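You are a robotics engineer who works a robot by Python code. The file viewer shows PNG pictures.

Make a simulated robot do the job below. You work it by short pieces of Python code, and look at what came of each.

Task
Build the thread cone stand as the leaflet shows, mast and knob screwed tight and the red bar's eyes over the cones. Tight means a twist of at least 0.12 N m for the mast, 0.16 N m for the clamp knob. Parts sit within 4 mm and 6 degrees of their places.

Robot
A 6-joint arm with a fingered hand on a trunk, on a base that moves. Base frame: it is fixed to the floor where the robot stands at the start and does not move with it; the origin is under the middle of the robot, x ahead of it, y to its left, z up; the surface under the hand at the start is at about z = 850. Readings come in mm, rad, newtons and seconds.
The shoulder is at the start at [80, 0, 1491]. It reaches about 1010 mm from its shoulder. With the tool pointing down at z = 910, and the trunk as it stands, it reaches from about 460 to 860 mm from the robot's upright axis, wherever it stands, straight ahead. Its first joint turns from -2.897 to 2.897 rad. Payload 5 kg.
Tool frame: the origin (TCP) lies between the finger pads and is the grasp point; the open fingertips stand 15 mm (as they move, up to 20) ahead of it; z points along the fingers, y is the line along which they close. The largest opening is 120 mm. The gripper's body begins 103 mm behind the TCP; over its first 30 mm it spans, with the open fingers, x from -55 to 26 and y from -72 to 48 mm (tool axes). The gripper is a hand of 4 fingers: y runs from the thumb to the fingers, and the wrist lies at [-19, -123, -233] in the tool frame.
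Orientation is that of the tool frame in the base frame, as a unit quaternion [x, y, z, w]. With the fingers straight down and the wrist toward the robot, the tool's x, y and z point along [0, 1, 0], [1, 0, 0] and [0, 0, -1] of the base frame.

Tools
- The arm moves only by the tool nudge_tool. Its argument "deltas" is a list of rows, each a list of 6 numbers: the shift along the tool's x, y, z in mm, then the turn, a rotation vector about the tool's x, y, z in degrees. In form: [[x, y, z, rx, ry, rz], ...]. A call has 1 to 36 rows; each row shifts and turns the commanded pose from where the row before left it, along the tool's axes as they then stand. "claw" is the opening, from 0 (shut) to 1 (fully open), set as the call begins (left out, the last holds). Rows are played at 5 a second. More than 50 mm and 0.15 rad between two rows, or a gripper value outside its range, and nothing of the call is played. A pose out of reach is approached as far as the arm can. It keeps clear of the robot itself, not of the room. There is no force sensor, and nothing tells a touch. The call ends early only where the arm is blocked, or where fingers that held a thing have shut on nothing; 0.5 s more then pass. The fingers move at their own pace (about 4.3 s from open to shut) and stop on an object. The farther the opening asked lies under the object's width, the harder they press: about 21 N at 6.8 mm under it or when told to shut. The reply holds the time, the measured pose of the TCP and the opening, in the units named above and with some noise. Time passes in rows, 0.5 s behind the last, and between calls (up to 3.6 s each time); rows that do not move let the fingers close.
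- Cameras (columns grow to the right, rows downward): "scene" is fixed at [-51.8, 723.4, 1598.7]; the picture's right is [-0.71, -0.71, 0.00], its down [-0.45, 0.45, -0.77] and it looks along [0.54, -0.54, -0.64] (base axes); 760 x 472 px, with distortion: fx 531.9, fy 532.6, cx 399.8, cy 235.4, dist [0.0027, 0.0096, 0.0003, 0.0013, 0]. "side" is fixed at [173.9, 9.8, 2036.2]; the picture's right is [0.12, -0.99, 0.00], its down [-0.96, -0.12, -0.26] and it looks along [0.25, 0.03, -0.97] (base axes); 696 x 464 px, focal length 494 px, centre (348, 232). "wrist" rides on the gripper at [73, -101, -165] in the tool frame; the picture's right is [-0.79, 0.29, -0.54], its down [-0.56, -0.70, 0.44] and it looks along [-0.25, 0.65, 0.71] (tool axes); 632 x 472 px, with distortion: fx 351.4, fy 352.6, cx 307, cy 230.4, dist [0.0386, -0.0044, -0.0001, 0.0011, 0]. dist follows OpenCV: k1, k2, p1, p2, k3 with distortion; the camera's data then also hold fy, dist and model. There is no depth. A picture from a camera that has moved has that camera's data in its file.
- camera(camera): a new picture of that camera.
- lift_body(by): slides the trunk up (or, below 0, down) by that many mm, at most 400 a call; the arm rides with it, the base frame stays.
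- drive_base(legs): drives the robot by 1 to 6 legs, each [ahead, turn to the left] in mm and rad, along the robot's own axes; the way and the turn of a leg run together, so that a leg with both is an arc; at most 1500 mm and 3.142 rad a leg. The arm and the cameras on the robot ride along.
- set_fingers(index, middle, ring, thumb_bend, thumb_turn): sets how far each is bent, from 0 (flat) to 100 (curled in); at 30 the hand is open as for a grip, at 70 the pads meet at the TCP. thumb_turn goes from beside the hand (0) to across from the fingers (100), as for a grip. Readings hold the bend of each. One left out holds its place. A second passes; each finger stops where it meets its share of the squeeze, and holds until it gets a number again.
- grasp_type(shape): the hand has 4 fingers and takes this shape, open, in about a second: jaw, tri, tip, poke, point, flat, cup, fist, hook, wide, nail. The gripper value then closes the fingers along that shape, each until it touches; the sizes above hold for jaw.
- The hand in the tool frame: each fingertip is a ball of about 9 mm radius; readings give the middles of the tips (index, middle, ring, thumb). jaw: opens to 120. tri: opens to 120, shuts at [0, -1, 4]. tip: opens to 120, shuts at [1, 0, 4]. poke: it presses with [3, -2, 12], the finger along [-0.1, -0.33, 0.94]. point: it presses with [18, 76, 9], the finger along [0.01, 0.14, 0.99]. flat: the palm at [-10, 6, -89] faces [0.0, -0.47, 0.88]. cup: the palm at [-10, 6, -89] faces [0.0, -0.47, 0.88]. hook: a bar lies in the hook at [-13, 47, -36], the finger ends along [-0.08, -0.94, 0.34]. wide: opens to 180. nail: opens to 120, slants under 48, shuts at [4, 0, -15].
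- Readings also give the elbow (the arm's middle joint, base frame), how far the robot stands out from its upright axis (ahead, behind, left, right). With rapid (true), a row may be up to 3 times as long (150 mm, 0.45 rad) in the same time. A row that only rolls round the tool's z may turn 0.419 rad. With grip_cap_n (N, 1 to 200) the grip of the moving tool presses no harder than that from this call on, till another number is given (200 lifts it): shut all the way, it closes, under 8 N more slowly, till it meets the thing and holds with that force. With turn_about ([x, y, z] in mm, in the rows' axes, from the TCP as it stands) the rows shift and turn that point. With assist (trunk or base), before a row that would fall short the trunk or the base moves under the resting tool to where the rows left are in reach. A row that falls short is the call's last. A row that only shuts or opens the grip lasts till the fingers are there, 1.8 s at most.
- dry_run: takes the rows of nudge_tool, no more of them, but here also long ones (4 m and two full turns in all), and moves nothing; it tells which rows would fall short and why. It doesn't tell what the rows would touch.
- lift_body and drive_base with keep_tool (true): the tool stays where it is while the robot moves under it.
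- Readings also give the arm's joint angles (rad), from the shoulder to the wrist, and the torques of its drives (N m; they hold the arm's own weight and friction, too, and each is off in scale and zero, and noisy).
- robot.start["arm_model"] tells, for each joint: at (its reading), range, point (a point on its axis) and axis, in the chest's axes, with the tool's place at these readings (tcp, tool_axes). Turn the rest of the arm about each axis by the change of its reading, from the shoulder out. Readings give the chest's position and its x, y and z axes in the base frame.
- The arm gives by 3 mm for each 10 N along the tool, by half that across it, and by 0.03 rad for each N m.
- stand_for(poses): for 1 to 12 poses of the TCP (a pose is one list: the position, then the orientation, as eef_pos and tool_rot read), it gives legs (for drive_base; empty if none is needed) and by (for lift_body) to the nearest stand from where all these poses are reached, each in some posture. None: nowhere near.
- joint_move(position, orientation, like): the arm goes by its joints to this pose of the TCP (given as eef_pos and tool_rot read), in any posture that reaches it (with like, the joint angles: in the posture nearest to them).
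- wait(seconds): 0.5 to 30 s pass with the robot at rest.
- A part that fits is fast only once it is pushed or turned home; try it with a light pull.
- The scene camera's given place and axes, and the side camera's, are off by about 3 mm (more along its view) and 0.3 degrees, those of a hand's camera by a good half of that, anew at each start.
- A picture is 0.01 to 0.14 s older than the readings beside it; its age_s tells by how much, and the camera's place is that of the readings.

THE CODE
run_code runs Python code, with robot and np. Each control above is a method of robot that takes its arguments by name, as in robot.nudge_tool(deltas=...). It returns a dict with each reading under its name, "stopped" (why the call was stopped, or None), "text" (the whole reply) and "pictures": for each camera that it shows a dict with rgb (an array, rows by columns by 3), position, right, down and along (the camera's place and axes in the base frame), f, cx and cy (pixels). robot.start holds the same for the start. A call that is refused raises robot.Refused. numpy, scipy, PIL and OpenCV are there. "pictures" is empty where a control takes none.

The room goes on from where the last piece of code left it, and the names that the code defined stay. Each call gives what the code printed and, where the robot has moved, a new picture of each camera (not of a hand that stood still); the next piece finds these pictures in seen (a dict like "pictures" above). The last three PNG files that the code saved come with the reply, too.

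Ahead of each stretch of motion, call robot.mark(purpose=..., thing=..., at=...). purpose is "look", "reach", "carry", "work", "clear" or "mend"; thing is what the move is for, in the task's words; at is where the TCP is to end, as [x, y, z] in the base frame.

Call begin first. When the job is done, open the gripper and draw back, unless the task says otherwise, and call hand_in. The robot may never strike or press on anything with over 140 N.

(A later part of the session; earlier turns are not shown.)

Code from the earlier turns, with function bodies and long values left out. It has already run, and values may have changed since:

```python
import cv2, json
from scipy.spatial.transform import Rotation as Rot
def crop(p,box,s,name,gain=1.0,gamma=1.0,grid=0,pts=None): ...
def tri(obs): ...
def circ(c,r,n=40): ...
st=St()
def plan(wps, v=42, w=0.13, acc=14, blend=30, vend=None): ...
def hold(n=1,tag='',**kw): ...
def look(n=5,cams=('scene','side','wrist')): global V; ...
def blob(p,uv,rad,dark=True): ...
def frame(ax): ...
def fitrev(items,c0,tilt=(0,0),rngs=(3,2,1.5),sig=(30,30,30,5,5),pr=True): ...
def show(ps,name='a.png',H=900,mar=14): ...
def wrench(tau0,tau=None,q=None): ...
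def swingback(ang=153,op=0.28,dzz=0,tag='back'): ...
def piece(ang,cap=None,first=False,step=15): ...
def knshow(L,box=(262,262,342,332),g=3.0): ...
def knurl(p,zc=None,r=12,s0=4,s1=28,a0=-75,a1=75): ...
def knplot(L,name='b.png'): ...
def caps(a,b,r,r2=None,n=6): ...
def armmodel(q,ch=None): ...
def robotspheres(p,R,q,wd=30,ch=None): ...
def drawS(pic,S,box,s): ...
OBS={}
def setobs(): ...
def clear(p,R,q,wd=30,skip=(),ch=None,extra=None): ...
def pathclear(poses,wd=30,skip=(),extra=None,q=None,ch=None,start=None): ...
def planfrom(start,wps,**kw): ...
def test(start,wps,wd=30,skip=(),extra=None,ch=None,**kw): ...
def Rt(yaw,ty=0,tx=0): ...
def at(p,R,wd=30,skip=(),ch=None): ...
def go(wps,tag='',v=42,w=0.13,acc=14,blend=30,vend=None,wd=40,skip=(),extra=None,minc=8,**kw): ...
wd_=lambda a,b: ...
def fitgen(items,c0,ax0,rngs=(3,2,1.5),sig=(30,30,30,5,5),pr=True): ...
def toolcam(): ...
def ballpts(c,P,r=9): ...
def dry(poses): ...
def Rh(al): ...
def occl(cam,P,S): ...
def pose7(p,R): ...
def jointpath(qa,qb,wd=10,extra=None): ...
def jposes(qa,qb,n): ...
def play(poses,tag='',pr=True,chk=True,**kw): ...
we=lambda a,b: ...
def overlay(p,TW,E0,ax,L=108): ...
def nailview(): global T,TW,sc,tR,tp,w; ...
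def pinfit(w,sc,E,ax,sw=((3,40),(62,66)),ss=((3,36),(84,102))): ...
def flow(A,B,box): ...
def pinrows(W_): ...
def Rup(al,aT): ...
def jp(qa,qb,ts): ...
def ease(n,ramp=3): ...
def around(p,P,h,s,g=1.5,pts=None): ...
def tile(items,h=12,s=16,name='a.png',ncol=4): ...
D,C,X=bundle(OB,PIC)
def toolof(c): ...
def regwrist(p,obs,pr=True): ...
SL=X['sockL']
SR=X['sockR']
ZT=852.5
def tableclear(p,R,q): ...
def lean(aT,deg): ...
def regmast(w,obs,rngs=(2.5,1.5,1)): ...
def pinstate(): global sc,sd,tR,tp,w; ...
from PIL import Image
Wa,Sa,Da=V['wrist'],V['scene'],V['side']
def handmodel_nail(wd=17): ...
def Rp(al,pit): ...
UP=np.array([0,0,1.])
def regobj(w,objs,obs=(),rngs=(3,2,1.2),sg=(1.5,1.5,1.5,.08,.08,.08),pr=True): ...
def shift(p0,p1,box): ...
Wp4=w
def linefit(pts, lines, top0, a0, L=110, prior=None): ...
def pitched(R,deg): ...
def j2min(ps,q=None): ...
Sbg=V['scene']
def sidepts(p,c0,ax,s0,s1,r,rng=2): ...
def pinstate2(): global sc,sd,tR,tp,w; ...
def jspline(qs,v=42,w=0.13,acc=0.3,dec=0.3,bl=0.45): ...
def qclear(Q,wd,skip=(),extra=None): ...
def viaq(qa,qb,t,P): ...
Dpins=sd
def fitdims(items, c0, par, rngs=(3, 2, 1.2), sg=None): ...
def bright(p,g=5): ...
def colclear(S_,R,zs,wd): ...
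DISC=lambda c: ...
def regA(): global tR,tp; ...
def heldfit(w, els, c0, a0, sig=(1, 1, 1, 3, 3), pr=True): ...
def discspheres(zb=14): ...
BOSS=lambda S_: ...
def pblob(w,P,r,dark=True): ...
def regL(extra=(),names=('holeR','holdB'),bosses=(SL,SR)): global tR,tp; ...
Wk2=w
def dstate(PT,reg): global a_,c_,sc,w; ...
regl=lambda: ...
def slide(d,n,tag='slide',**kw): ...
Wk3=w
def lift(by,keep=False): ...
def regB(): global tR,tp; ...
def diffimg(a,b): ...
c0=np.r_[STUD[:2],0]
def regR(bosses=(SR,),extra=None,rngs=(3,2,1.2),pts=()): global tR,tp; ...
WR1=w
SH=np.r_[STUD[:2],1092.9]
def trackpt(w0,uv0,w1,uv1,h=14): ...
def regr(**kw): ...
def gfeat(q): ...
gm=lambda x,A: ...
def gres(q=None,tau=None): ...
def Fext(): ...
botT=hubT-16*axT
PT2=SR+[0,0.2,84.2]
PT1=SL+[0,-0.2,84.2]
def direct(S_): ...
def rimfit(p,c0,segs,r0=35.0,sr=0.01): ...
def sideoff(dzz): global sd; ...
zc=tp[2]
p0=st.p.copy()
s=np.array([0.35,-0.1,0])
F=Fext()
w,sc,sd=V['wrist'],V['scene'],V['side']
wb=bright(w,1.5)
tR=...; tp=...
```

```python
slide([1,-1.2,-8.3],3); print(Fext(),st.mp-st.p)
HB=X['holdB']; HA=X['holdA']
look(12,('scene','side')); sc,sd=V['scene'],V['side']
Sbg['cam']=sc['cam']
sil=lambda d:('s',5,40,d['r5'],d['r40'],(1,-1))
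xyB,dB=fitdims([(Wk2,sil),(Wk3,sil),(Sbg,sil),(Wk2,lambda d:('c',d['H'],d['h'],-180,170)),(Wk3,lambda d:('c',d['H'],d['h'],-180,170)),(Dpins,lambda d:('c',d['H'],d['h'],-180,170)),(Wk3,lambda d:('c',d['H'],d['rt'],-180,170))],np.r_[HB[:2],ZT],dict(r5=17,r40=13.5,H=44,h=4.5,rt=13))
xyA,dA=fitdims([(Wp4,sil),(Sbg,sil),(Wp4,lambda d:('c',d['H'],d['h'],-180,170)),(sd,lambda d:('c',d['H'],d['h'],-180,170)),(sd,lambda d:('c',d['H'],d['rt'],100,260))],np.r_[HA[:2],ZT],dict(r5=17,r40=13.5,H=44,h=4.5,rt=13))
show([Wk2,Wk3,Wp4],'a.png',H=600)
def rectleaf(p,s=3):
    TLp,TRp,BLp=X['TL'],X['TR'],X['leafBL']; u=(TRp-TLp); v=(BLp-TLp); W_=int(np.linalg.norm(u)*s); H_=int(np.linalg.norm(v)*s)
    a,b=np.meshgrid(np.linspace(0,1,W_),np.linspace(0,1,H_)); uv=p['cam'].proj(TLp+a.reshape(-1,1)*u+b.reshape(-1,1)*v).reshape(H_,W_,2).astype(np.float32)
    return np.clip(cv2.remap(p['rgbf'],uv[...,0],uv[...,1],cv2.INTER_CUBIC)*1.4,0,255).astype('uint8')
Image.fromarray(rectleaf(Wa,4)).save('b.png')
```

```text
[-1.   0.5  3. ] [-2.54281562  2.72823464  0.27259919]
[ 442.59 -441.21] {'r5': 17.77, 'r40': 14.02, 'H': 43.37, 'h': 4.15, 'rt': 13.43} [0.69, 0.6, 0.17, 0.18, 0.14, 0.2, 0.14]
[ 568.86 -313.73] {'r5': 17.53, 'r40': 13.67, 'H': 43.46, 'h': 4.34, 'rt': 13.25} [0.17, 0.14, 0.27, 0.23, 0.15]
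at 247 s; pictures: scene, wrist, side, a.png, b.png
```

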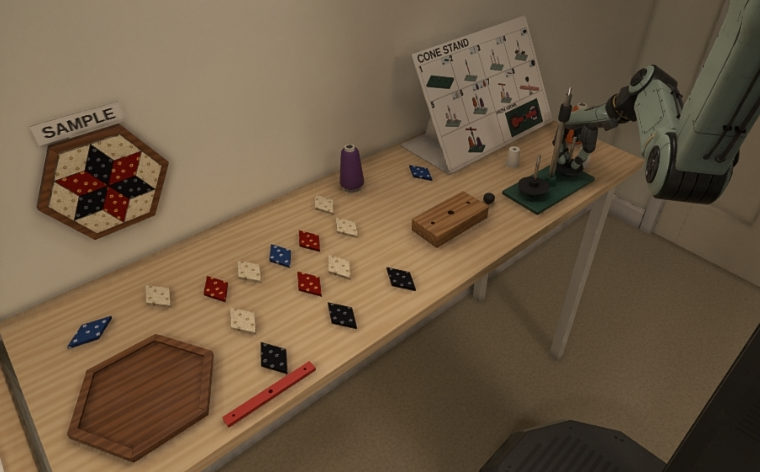

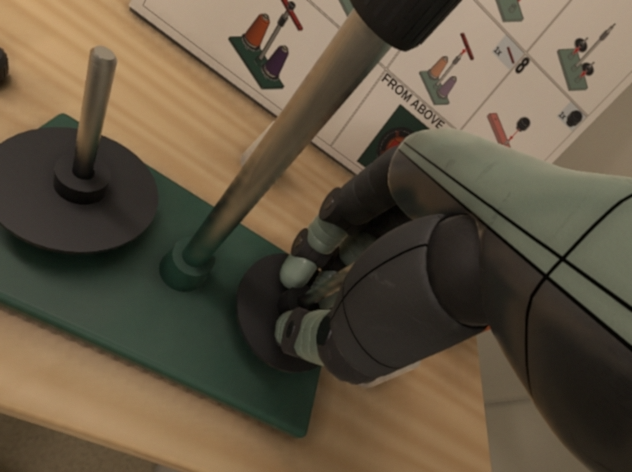

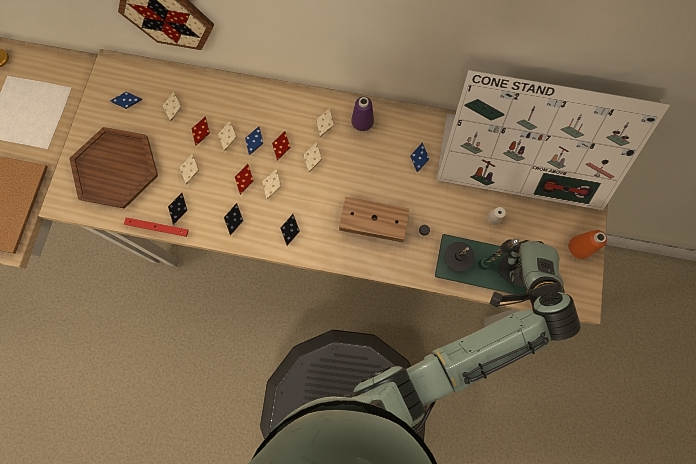

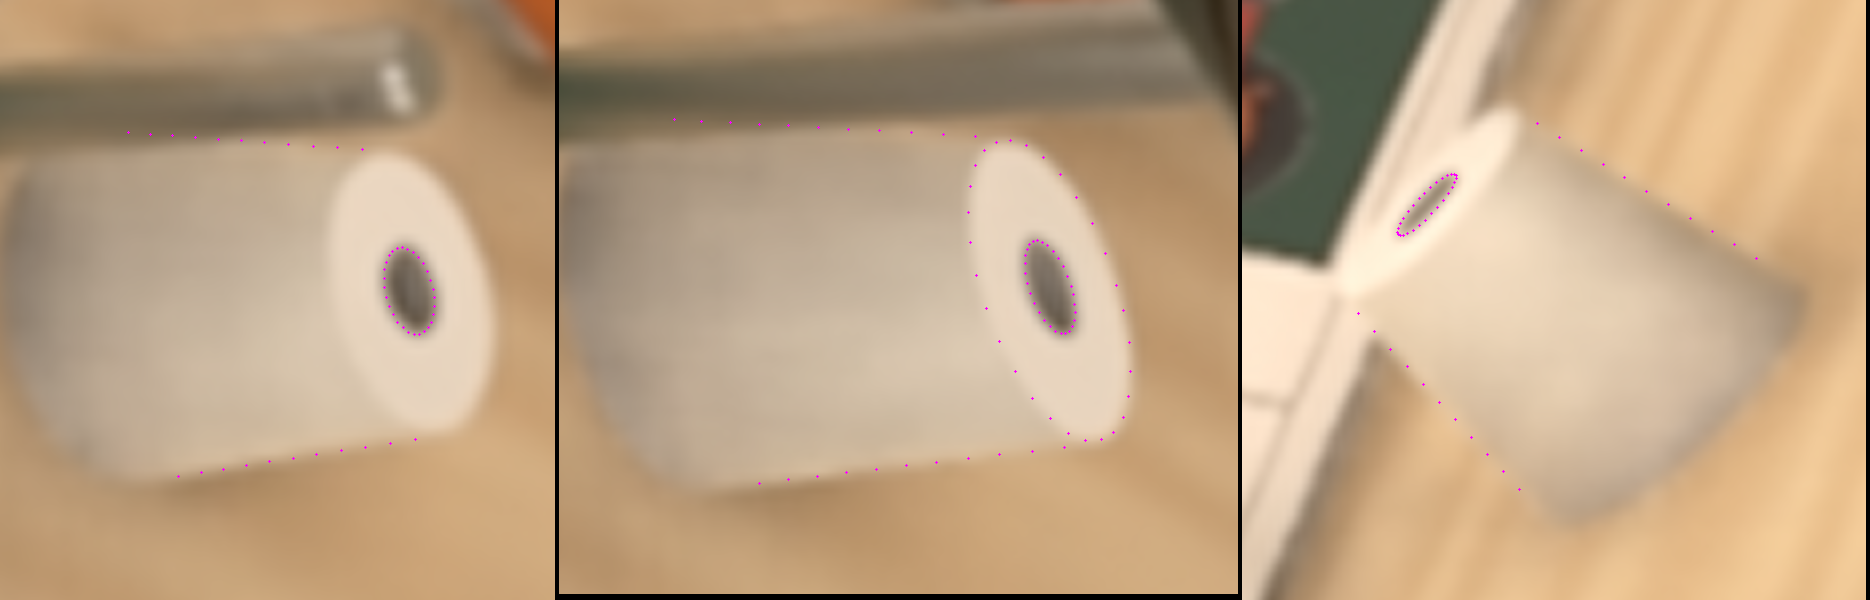

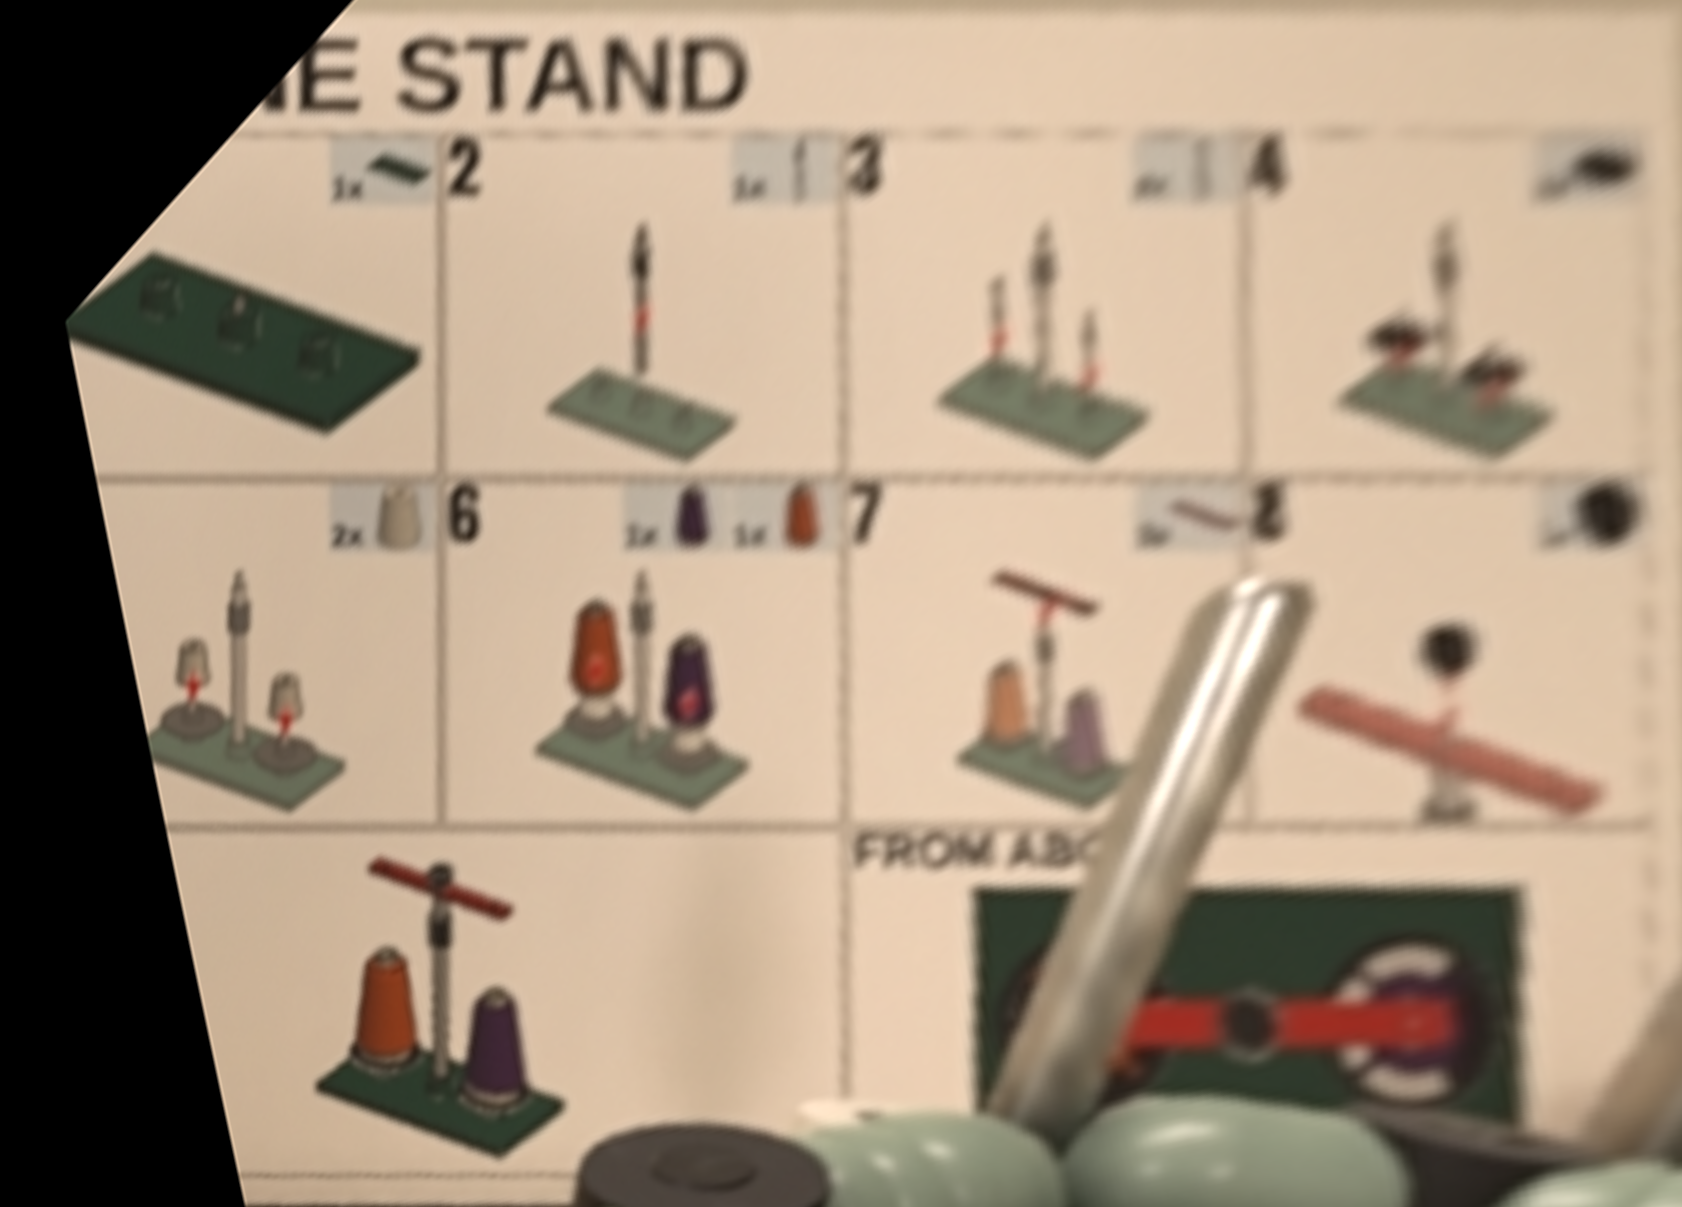

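```python
HB=np.r_[442.4,-441.1,896.1]; HA=np.r_[568.8,-313.75,896.1]
HOLT=np.array([0.5,0,-14.])
RH=Rt(-6); err=np.array([-3.8,2.8,-0.5]); tgt=HB-RH@HOLT-err
wps=[(st.p+[1,-3,20],None,10),(tgt+[0,12,42],RH,14),(tgt+[0,0,20],RH)]
ps=plan(wps,acc=7,vend=6); c=pathclear(ps,46,('holdB',)); print(c,pathclear([(tgt,RH)],46,('holdB',),start=ps[-1]))
robot.mark(purpose='clear',thing='second disc',at=(st.p+[1,-3,20]).round().tolist())
hold(1,'open',claw=0.39); assert st.r['gripper_width']>40
robot.mark(purpose='reach',thing='first cone holder',at=tgt.round().tolist())
go(wps,'over holdB',acc=7,vend=6,wd=46,skip=('holdB',))
OBS['disc2']=[(SR[0],SR[1],883,887,36),(SR[0],SR[1],883,899,11)]
look(14); w,sc,sd=V['wrist'],V['scene'],V['side']
def HOLD(c): return [(c,('c',0,4.3,-180,170)),(c,('c',0,13.25,-120,60)),(c,('s',-40,-4,17.6,13.7,(-1,))),(c,('c',-43.6,18,-80,10))]
def regH(c,extra=()):
    global tp,tR
    tp,tR=regobj(w,HOLD(c)+list(extra),[pblob(w,c,4.5)],rngs=(4,2,1.2)); print('top in tool',(tR.T@(c-tp)).round(1))
regH(HB,[(c0,('s',915,985,7,7,(1,-1)))])
crop(w,(0,0,632,472),2.5,'a.png',1.4,.8,0,np.vstack(w['ov']))
```

```text
{'ikerr': 0.0, 'mast': 32.4, 'orange': 18.9, 'holdA': 68.7, 'pin2': 13.3, 'jm': 0.75} {'ikerr': 0.0, 'orange': 12.6, 'pin2': 64.7, 'jm': 0.83}
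open t 248.6 stop: None | cmd [ 437.8 -356.6  900.3] yaw -8.0 err [-4.2  2.4  0.2] rot [0.27 0.02 0.14] w 47.3 ch 1556.2
    tips [[12.3, 33.0, 4.7], [-11.0, 33.3, 4.9], [-32.8, -7.7, -65.9], [0.2, -33.7, 3.6]] bend [53.0, 54.0, 95.0, 54.0, 100.0] tau [0.2, 11.31, -0.06, 10.47, 1.56, 0.49, 0.11]
clearance {'ikerr': 0.0, 'mast': 32.4, 'orange': 18.9, 'holdA': 68.7, 'pin2': 13.3, 'jm': 0.75} 8 rows
over holdB t 250.7 stop: None | cmd [ 446.1 -444.4  902.6] yaw -6.0 err [-3.2  1.9  1.3] rot [ 0.07 -0.25  0.09] w 47.4 ch 1556.2
    tips [[10.3, 31.4, 4.7], [-11.0, 33.3, 4.9], [-31.6, -7.7, -65.6], [0.2, -33.7, 3.6]] bend [55.0, 54.0, 95.0, 54.0, 100.0] tau [0.18, 15.27, -0.02, 9.66, 1.62, 0.38, 0.02]
tool by cam [ 441.3 -443.6  902.9] err [-4.9  0.8  0.3] [ 0.16 -0.21  0.02]
reg [ 0.55 -1.18 -0.43  0.01  0.02 -0.04] rms [0.18, 0.26, 0.43, 0.29, 0.29] [[-0.0, -0.3]] tool-cmd [-3.8  0.7 -0.4]
top in tool [ 2.6 -0.2  6.1]
at 251 s; pictures: scene, wrist, side, a.png
```

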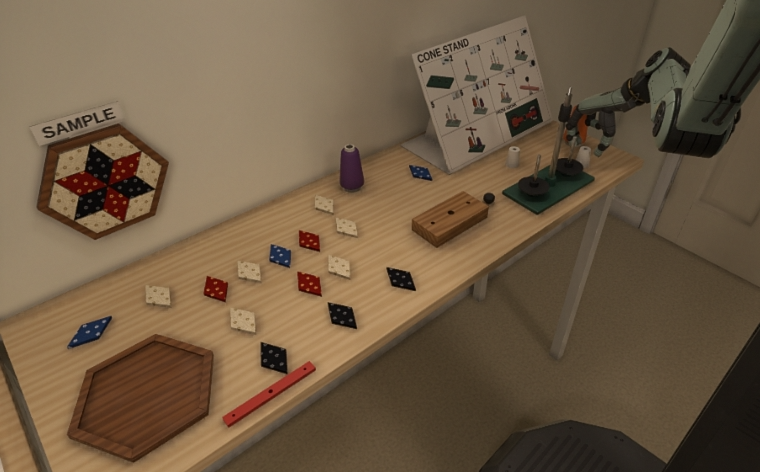

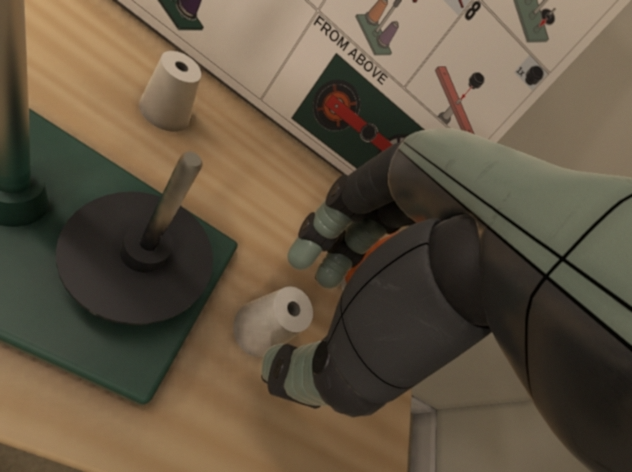

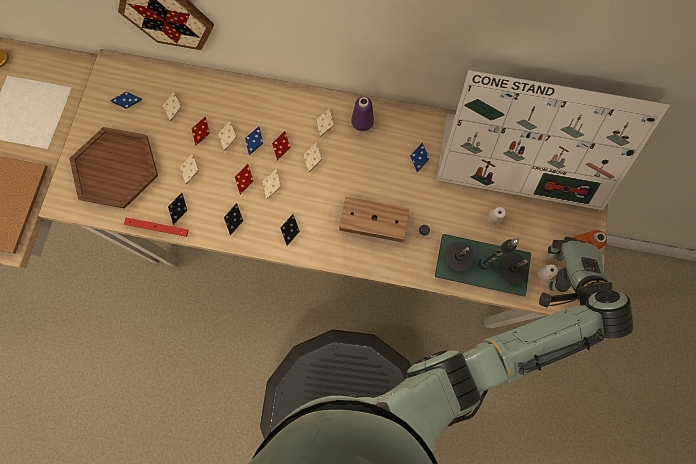

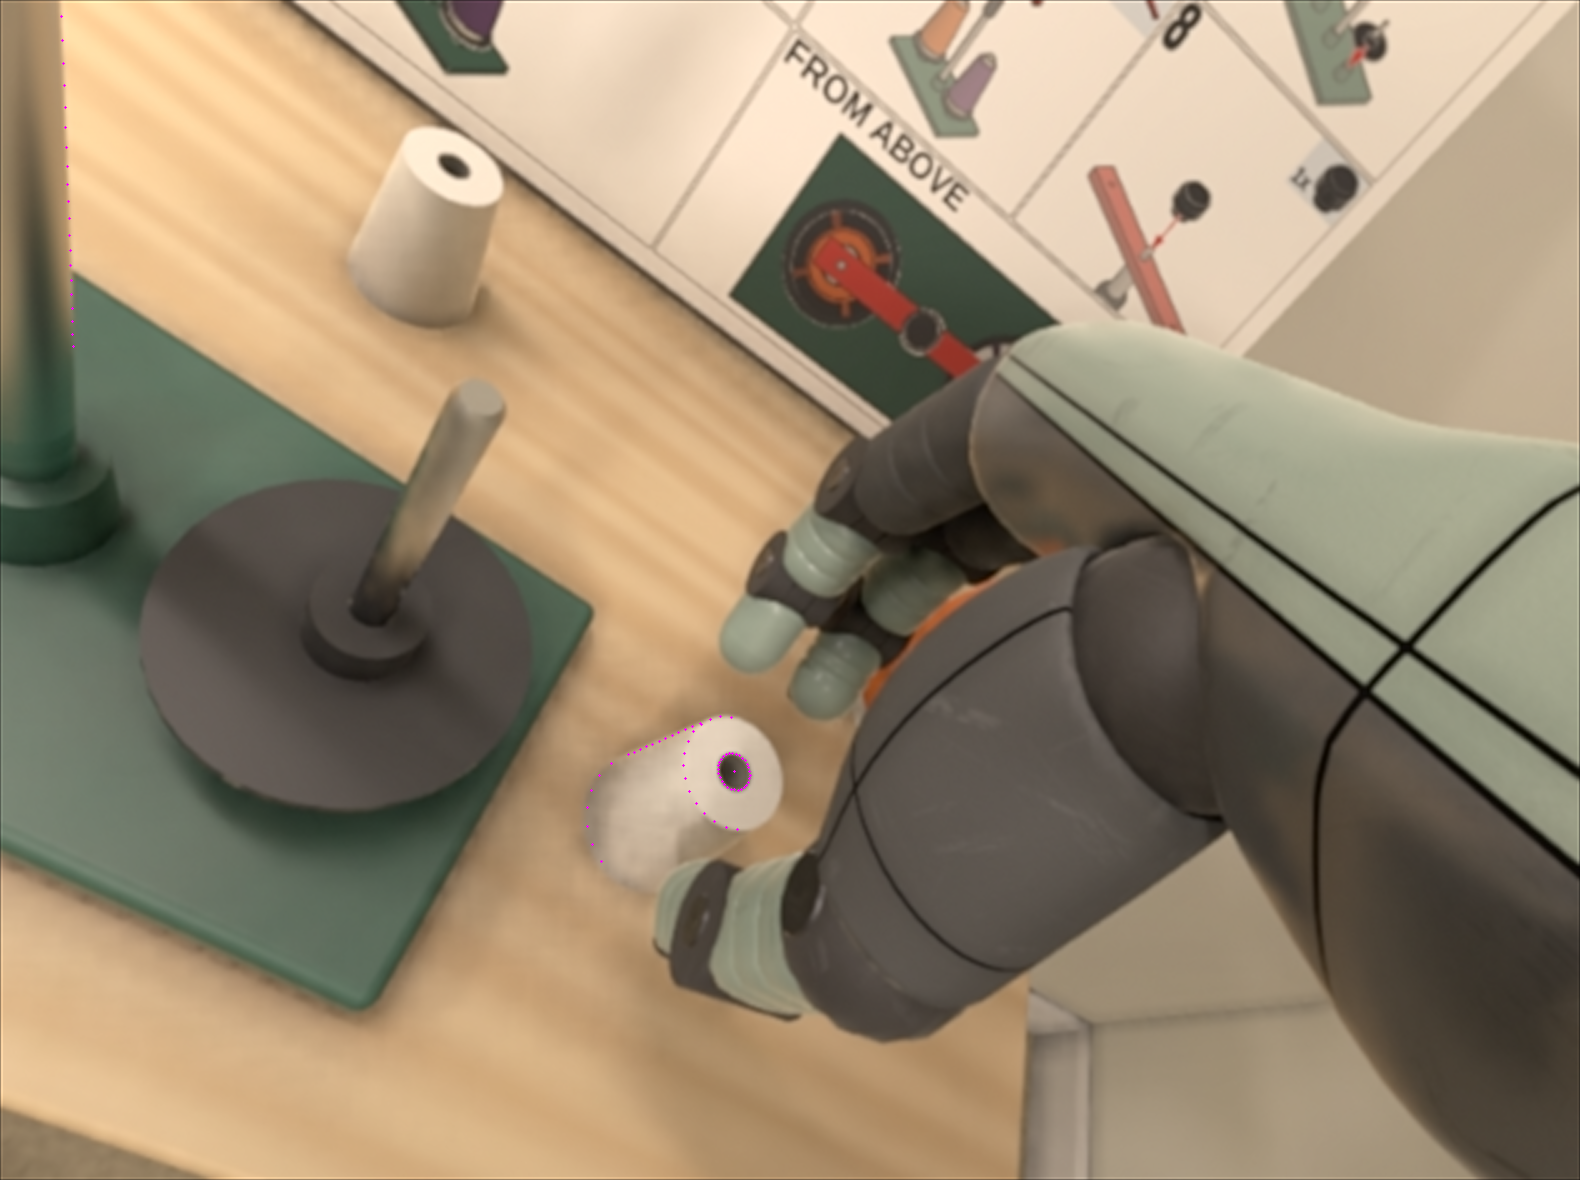

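```python
regH(HB,[(c0,('s',915,985,7,7,(1,-1)))]+HOLD(HA)[:2])
WH0,DH0,SH0=w,sd,sc
us2=blob(sd,(524.9,261),1.6,False); us1=blob(sd,(466.9,248.4),1.6,False); print(us1,us2)
x=fitrev([(w,('s',-35,-3,3.8,3.8,(1,-1))),(w,('c',-0.8,3.6,100,260)),(sc,('s',-60,-2,3.8,3.8,(1,-1)))],PT2,sig=(2,2,2,.3,.3)); print(x[:3]-SR, sd['cam'].atz(us2,x[2])-SR, tri([(sd['cam'],us2),(w['cam'],w['cam'].proj(x[:3]))])-SR)
Image.fromarray(np.hstack([around(w,PT2,25,16,1.3,np.vstack(w['ov'])),around(sd,PT2,12,33.34,1.3,np.array(us2))[:800]])).save('b.png')
d=tR@(tR.T@(HB-tp)-HOLT); slide(d,4,'down')
look(10,('wrist',)); w=V['wrist']; regH(HB,HOLD(HA)[:2]); t_=tR.T@(HB-tp); assert np.linalg.norm(t_-HOLT)<2.5
hold(7,'shut',claw=0,grip_cap_n=7); print(Fext())
look(12); w,sc,sd=V['wrist'],V['scene'],V['side']; WH1=w; regH(HB,HOLD(HA)[:2]); topT=tR.T@(HB-tp); axT=tR.T@UP
crop(w,(215,225,365,385),6,'a.png',1.5,.8,10,np.vstack(w['ov']))
```

```text
reg [ 0.61 -1.15 -0.39  0.02 -0.01 -0.06] rms [0.16, 0.25, 0.44, 0.29, 0.29, 0.22, 0.18] [[-0.0, -0.3]] tool-cmd [-3.8  0.7 -0.5]
top in tool [ 2.6 -0.3  6. ]
(np.float64(466.7896565179629), np.float64(248.18550653523732)) (np.float64(525.0679628956028), np.float64(261.30245900435585))
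fit [ 438.64 -355.24  967.01    0.06    0.39] sd [0.32 0.09 0.38 0.3  0.25] rms px [0.73, 0.22, 0.45]
[ 0.79417586 -0.50481362 84.11514502] [-1.00577756  0.08714942 84.11514502] [-0.94869222 -0.06996319 85.45173539]
tool by cam [ 441.  -441.2  884. ] err [-5.1  1.1  1.4] [ 0.08 -0.17  0.06]
reg [ 0.27 -1.23  0.44  0.01  0.   -0.01] rms [0.17, 0.23, 0.47, 0.26, 0.23, 0.19] [[-0.1, -0.3]] tool-cmd [-3.6  1.1 -0.1]
top in tool [  0.1  -0.2 -13.7]
shut t 254.9 stop: None | cmd [ 446.2 -442.3  882.6] yaw -6.0 err [-0.8  1.6 -0.7] rot [ 0.07 -0.25  0.09] w 20.7 ch 1556.2
    tips [[12.3, 16.5, 5.6], [-12.4, 17.1, 3.7], [-32.8, -6.0, -75.7], [-0.8, -23.7, 4.2]] bend [65.0, 64.0, 100.0, 62.0, 100.0] tau [0.16, 15.31, -0.06, 10.2, 1.6, 0.29, 0.08]
[-0.4  0.3  0.3]
tool by cam [ 441.1 -441.2  883.6] err [-5.  1.  1.] [ 0.06 -0.16  0.06]
reg [-0.04 -1.8   1.4   0.01 -0.   -0.02] rms [0.13, 0.34, 0.26, 0.23, 0.24, 0.23] [[-0.0, -0.2]] tool-cmd [-2.5  1.3 -1.1]
top in tool [ -0.2  -1.2 -14.6]
at 255 s; pictures: scene, wrist, side, b.png, a.png
```

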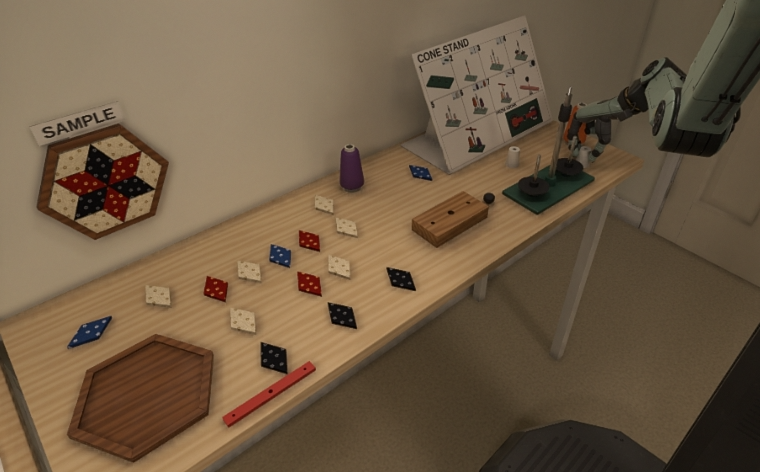

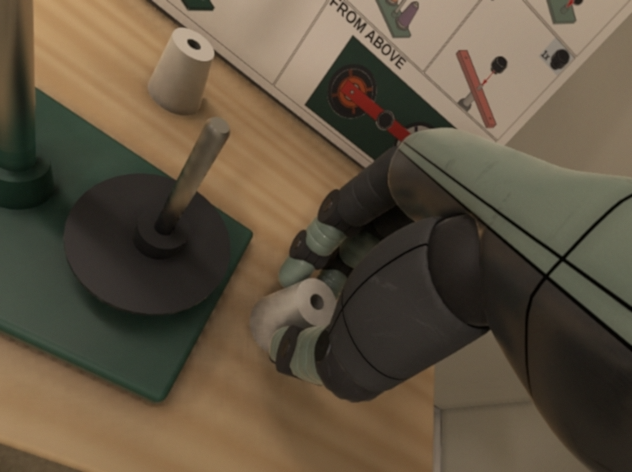

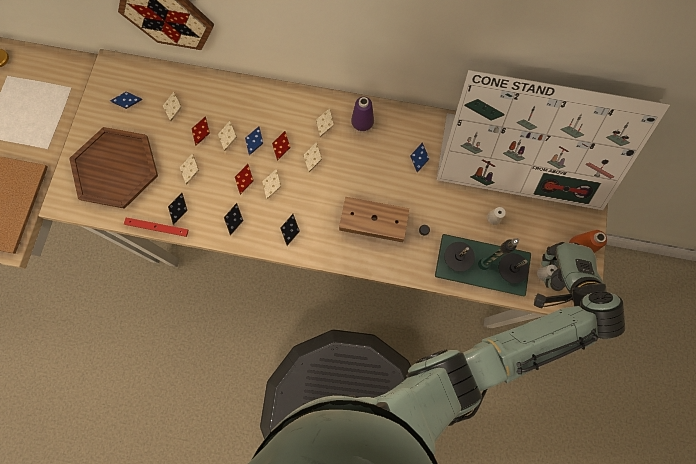

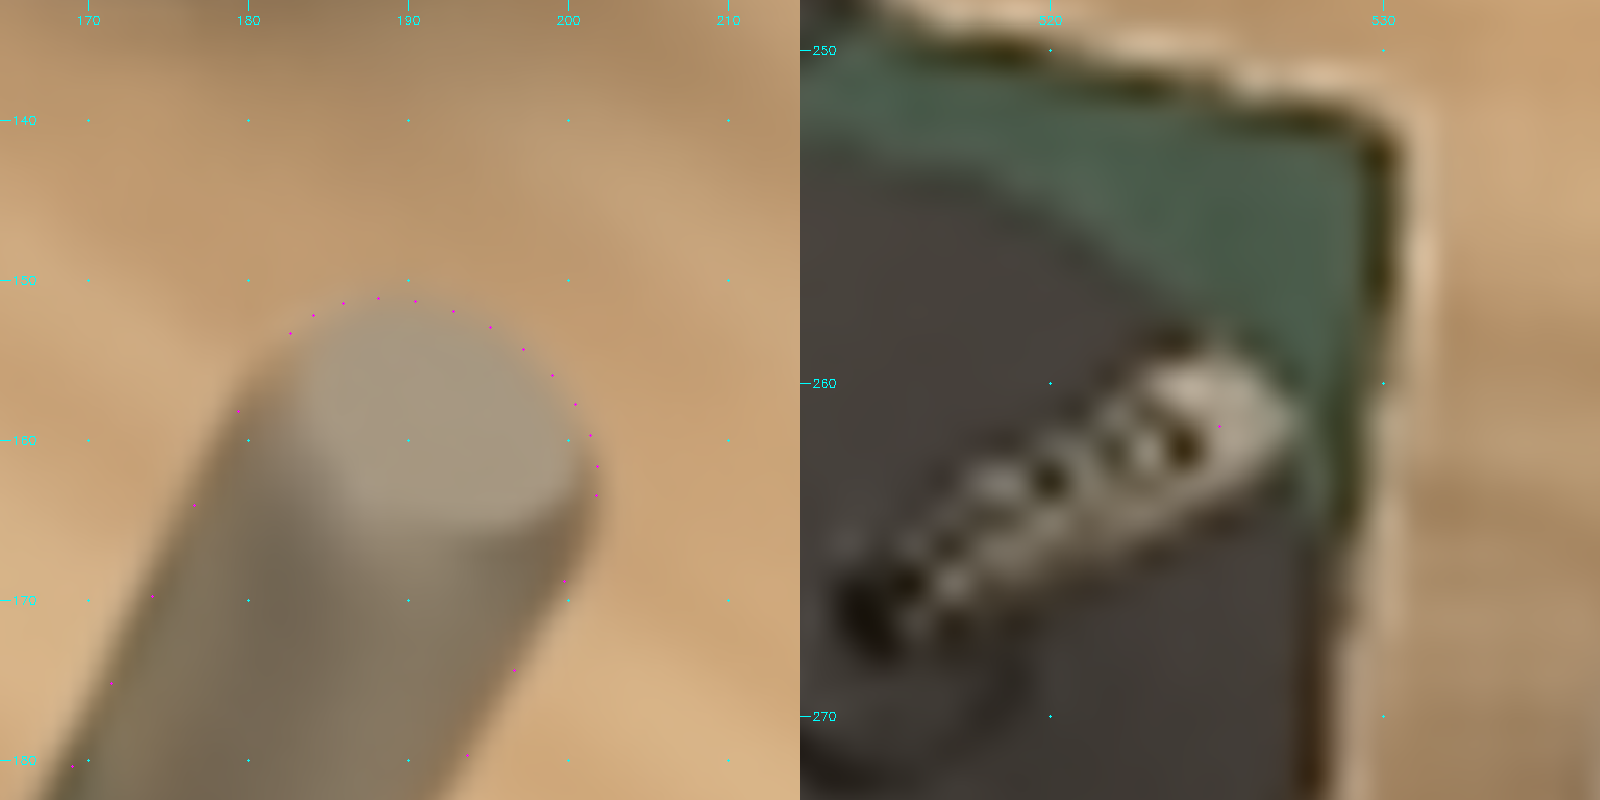

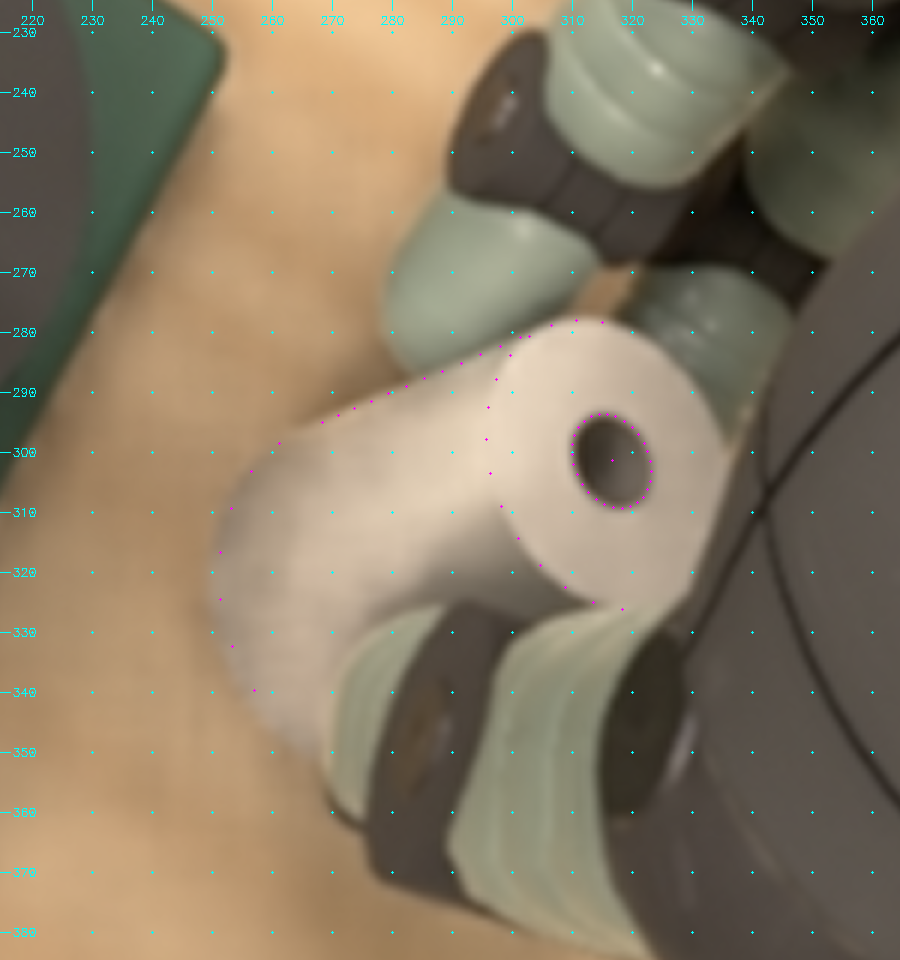

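```python
OBS.pop('holdB')
def conespheres(top,ax,H,r0,r1):
    S=[]
    _,e1_,e2_=frame(ax)
    for t in np.linspace(0,1,max(3,int(H/8))):
        for f in((1,) if t<1 else (1,.6,.2)):
            r=(r0+(r1-r0)*t-1)*f
            for a in np.linspace(0,2*np.pi,20,endpoint=False): S.append(np.r_[top-ax*(H-1)*t+r*(np.cos(a)*e1_+np.sin(a)*e2_),1])
    return np.array(S)
exH=conespheres(topT,axT,45,13.3,18)
botT=topT-45*axT; err=np.array([-3.8,1.4,-0.7])
tgt=PT2+[0,0,28]-RH@botT-err
robot.mark(purpose='carry',thing='first cone holder onto the right pin',at=(tgt-[0,0,96]).round().tolist())
go([(st.p+[0,4,100],None,40),(tgt+[0,-25,6],None,20),(tgt,None)],'holder to pin2',wd=28,extra=exH,acc=10,vend=7)
look(20); w,sc,sd=V['wrist'],V['scene'],V['side']; WH2=w
def regr2(pr=True):
    global tp,tR
    pts=[]
    for P,uv,h in((PT1,(81.5,194.5),9),(SH,(312.3,101.0),14)):
        try: 
            u=w['cam'].proj(P)
            if min(u)>16: pts.append((P,trackpt(WR1,uv,w,u,h)))
        except Exception as e: print('lost')
    regR(bosses=(),extra=[(SL,('c',4,35.3,95,150))],pts=pts[:1],rngs=(5,3,2,1.2))
regr2()
HEL=lambda H:[(1,('c',0,4.3,-180,170)),(1,('c',0,13.25,-150,40)),(1,('s',-H+3,-4,17.7,13.7,(-1,))),(1,('c',-H,18,-80,30))]
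for H in(43.6,45,46): c_,a_=heldfit(w,HEL(H),topT,axT,sig=(1,1,1,2,2)); print(H,c_.round(1),a_.round(3),(tp+tR@(c_-H*a_)-PT2).round(1))
pp=np.vstack([circ(PT2,3.8),circ(tp+tR@(c_-H*a_),18)])
Image.fromarray(np.hstack([crop(w,(200,260,350,400),5,None,1.6,.8,10,np.vstack([w['hv'],w['cam'].proj(pp[:40])])),around(sc,PT2+[0,0,20],17.5,20,1.5,sc['cam'].proj(pp)),around(sd,PT2+[0,0,10],14,25,1.4,sd['cam'].proj(pp))[:,:550]])).save('a.png')
```

```text
clearance {'ikerr': 0.0, 'mast': 39.8, 'orange': 14.7, 'pin2': 29.8, 'disc2': 32.8, 'jm': 0.47} 10 rows
holder to pin2 t 257.4 stop: None | cmd [ 443.  -355.8 1026.2] yaw -6.0 err [-1.9  2.   0.6] rot [ 0.07 -0.25  0.09] w 20.5 ch 1556.2
    tips [[11.3, 16.2, 5.5], [-10.6, 18.4, 4.3], [-33.0, -4.4, -77.1], [-0.8, -23.7, 4.2]] bend [65.0, 64.0, 100.0, 62.0, 100.0] tau [0.0, 12.69, -0.09, 10.34, 1.24, 0.54, 0.14]
tool by cam [ 438.7 -355.1 1026.6] err [-4.2  0.8  0.5] [ 0.11 -0.19  0.02]
reg [ 0.14 -0.82 -1.88  0.01 -0.04  0.02] rms [0.82, 0.17, 0.31, 0.16, 0.17] [[-1.1, -5.8]] tool-cmd [-4.5  1.5  0.3]
fit [ 0.25  2.7  16.48 -2.41 -0.65] sd [0.25 0.35 0.54 0.24 0.22] rms px [0.1, 0.42, 0.21, 0.16]
43.6 [  0.2  -2.7 -16.5] [-0.042  0.011 -0.999] [-2.3  2.7 32.2]
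fit [-0.15  2.16 15.68 -2.07  0.15] sd [0.25 0.34 0.52 0.23 0.22] rms px [0.09, 0.44, 0.22, 0.21]
45 [ -0.1  -2.2 -15.7] [-0.036 -0.003 -0.999] [-1.2  2.  30. ]
fit [-0.42  1.78 15.13 -1.78  0.8 ] sd [0.24 0.33 0.5  0.22 0.22] rms px [0.1, 0.45, 0.36, 0.27]
46 [ -0.4  -1.8 -15.1] [-0.031 -0.014 -0.999] [-0.3  1.5 28.5]
at 257 s; pictures: scene, wrist, side, a.png
```

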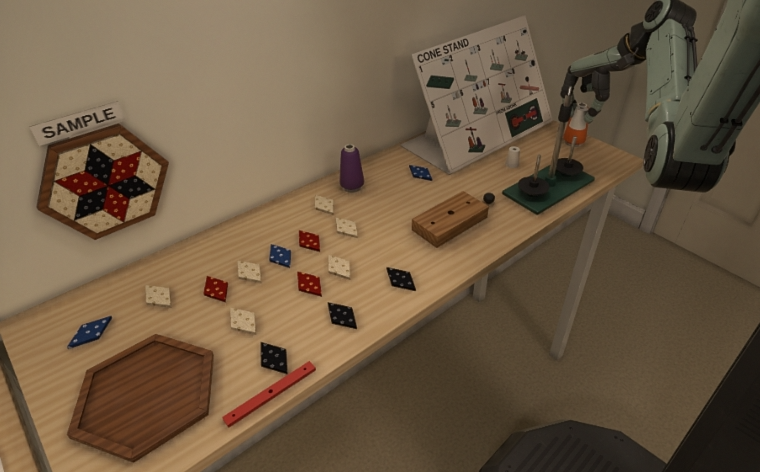

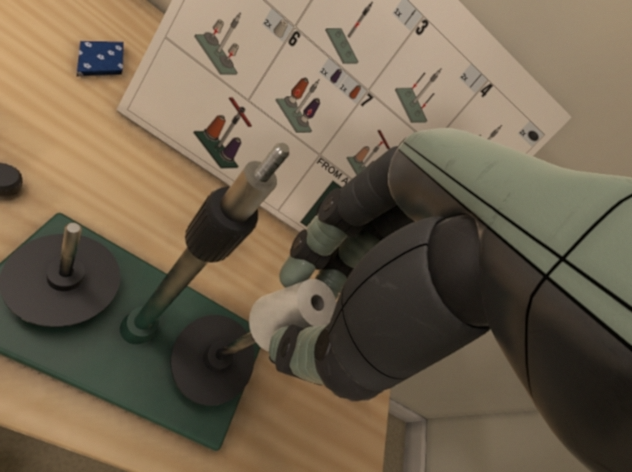

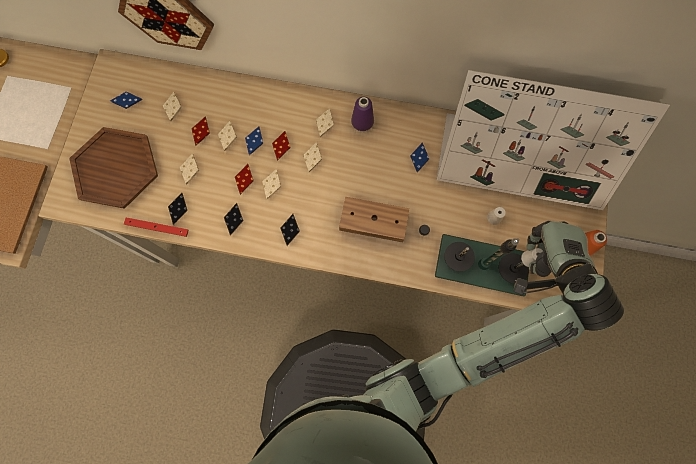

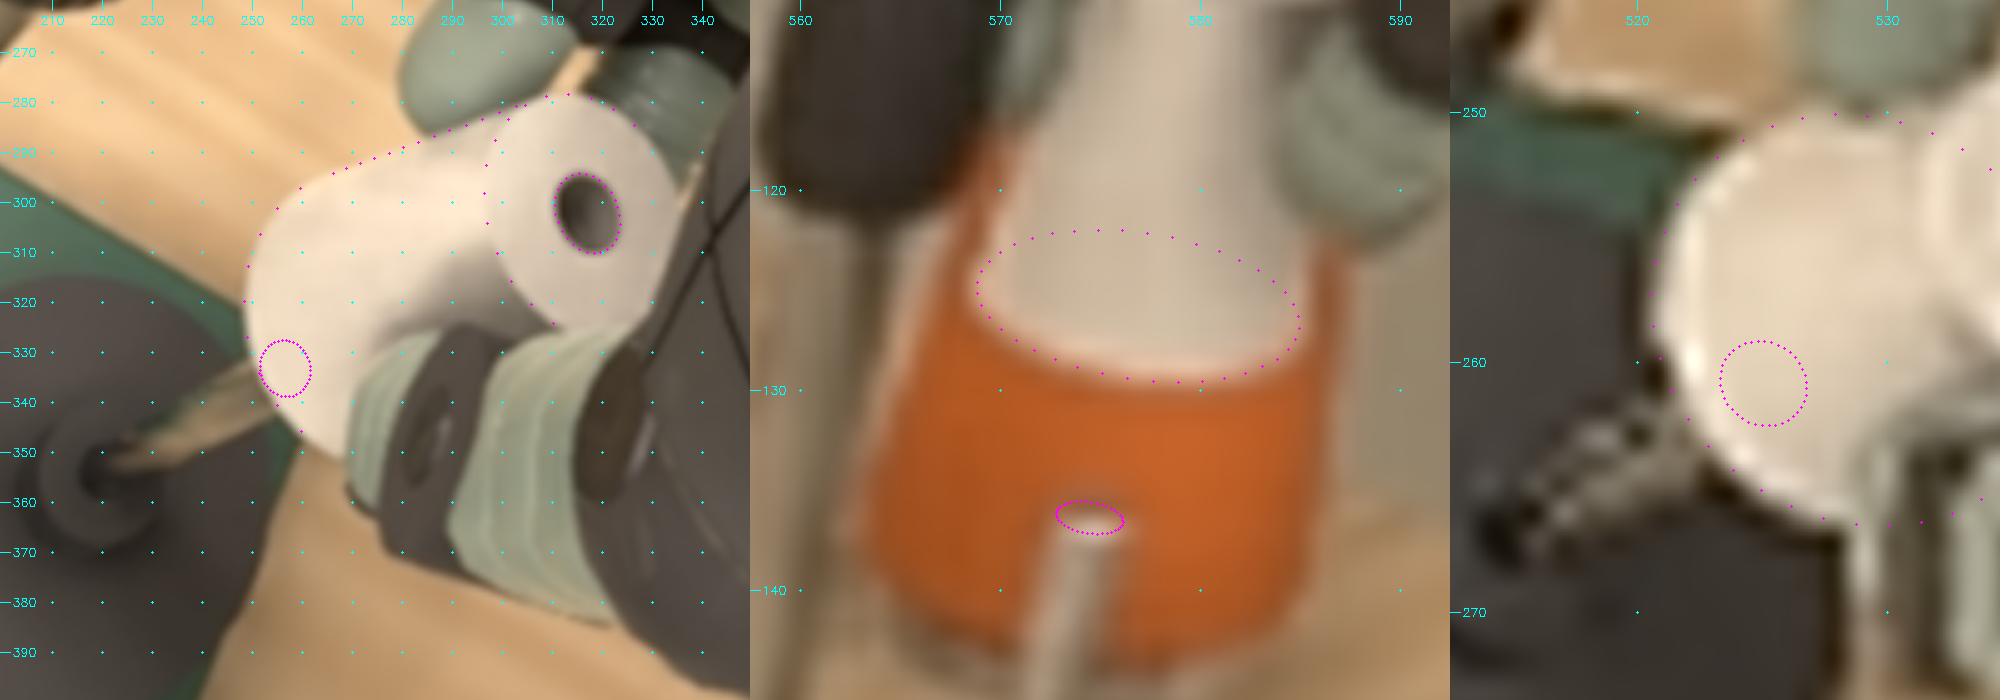

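```python
def regr2():
    regR(bosses=(),extra=[(SL+[.45,-1.1,1],('c',3,35.3,95,150)),(SL+[.45,-1.1,1],('c',0,35.3,-60,60)),(SH,('c',0,7,100,140)),(SH,('c',0,7,220,260))],rngs=(5,3,2,1.2))
regr2()
def holderfit(guess,tilt,use='wcs',pr=True,sideang=(-100,50)):
    it=[]
    if 'w' in use: it+=[(w,('c',0,18,-80,30)),(w,('s',3,20,17.7,15.9,(-1,)))]
    if 'c' in use: it+=[(sc,('c',0,18.1,-85,85)),(sc,('s',2,12,17.9,16.8,(1,-1)))]
    if 's' in use: it+=[(sd,('c',0,18.1,sideang[0],-18)),(sd,('c',0,18.1,18,sideang[1]))]
    return fitrev(it,guess,tilt,rngs=(1.5,1.2,1),sig=(5,5,5,.3,.3),pr=pr)[:3]
c_,a_=heldfit(w,HEL(45),topT,axT,sig=(1,1,1,2,2),pr=False); aw=tR@a_; tl=np.degrees(aw[:2]); g=tp+tR@(c_-45*a_); print(tl,g-PT2)
for use in('cs','wcs'): b=holderfit(g,tl,use); print(use,b-SR)
x=fitrev([(w,('s',-45,-12,3.8,3.8,(1,-1))),(sc,('s',-18,-2,3.8,3.8,(1,-1))),(sc,('c',-.5,3.6,100,260)),(DH0,('s',-50,-3,3.8,3.8,(1,-1))),(DH0,('c',-.5,3.6,100,260)),(WH0,('s',-30,-3,3.9,3.9,(1,-1))),(WH0,('c',-0.8,3.6,100,260))],PT2,rngs=(1.2,1,1),sig=(2,2,2,.2,.2)); print('pin',x[:3]-SR)
show([w,sc,DH0],'a.png',H=700,mar=6)
```

```text
reg [-0.03 -0.99 -1.07  0.01  0.01  0.03] rms [0.62, 0.2, 0.25, 0.8, 0.19, 0.65, 0.56, 0.46]  tool-cmd [-3.8  1.4 -0.2]
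[-0.53270928 -2.18240787] [-0.51275863  1.83698165 29.53466674]
fit [ 437.82 -353.48  994.78   -0.5    -2.16] sd [0.33 0.52 0.5  0.3  0.3 ] rms px [0.07, 0.28, 0.22, 0.18]
cs [ -0.03487327   1.24980289 111.88239762]
fit [ 437.96 -353.19  995.12   -0.51   -2.12] sd [0.21 0.18 0.41 0.3  0.3 ] rms px [0.22, 0.35, 0.12, 0.26, 0.32, 0.21]
wcs [  0.11162547   1.54436728 112.22002829]
fit [ 437.99 -355.21  966.59   -0.08    0.03] sd [0.15 0.05 0.26 0.2  0.17] rms px [0.42, 0.27, 0.19, 0.4, 0.12, 0.23, 0.15]
pin [ 0.1402668  -0.47841707 83.69422702]
at 257 s; pictures: a.png
```

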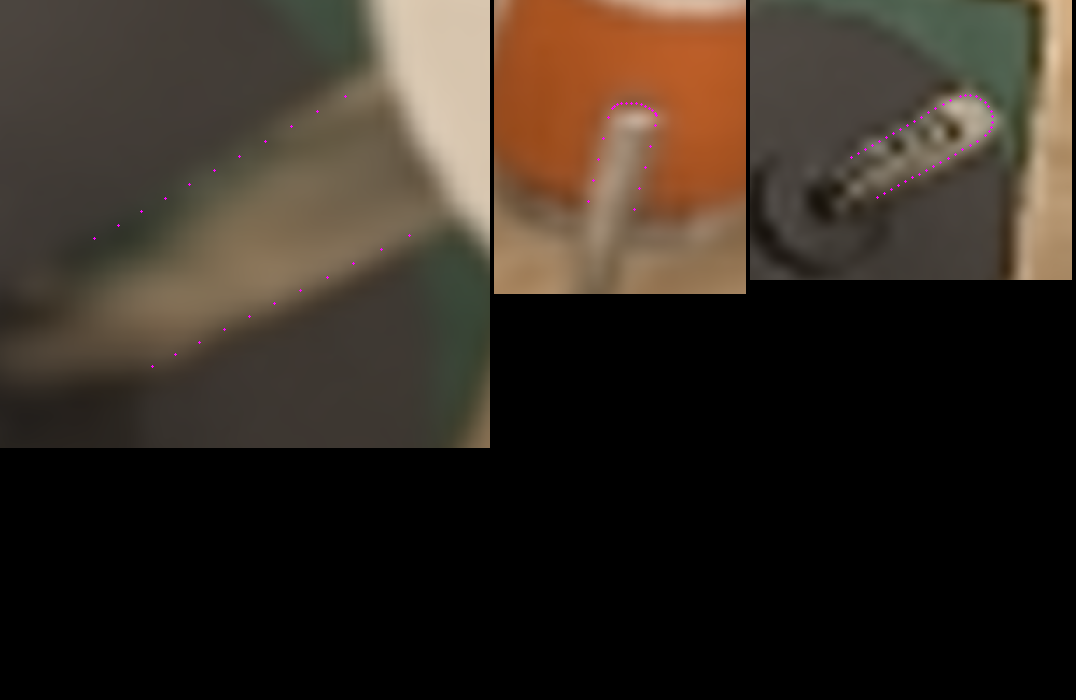

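```python
PT2=SR+[-0.1,-0.35,84]
def moveheld(b,aw,target,n=4,frac=1.0,tag='align'):
    v=np.cross(aw,UP)*frac; p0,R0_=st.p.copy(),st.R.copy(); arm=tp-b; ps=[]
    for t in ease(n,2):
        tl_=min(1,t*1.3); Q=Rot.from_rotvec(v*tl_).as_matrix(); ps.append((p0+(target-b)*[tl_,tl_,t]+Q@arm-arm,Q@R0_))
    play(ps,tag,pr=False); print('F',Fext())
def hstate(PT,reg,**kw):
    global w,sc,sd,c_,a_,aw,b
    look(20); w,sc,sd=V['wrist'],V['scene'],V['side']; reg()
    c_,a_=heldfit(w,HEL(45),topT,axT,sig=(1,1,1,2,2),pr=False); aw=tR@a_; tl=np.degrees(aw[:2]); g=tp+tR@(c_-45*a_)
    b=holderfit(g,tl,**kw); print('held',c_.round(1),'tilt',tl.round(1),'wrist',(g-PT).round(2),'joint',(b-PT).round(2)); show([p for p in(w,sc,sd) if 'ov' in p],'a.png',H=600,mar=12)
moveheld(b,aw,PT2+[0,0,3]); hstate(PT2,regr2)
```

```text
F [-0.8  0.4  1.3]
tool by cam [ 439.2 -354.2 1001.5] err [-3.9  2.3  0.5] [ 0.36 -0.02 -0.07]
reg [ 0.26 -0.52 -0.39  0.03  0.02  0.07] rms [0.79, 0.25, 0.21, 0.86, 0.15, 0.71, 0.77, 0.42]  tool-cmd [-3.3  2.2 -0.7]
fit [ 438.3  -354.02  969.52    0.03   -0.22] sd [0.22 0.19 0.43 0.29 0.3 ] rms px [0.23, 0.23, 0.09, 0.25, 0.13, 0.34]
held [ -0.1  -2.2 -15.7] tilt [ 0.  -0.3] wrist [-0.08  1.53  4.02] joint [0.55 1.07 2.62]
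at 259 s; pictures: scene, wrist, side, a.png
```

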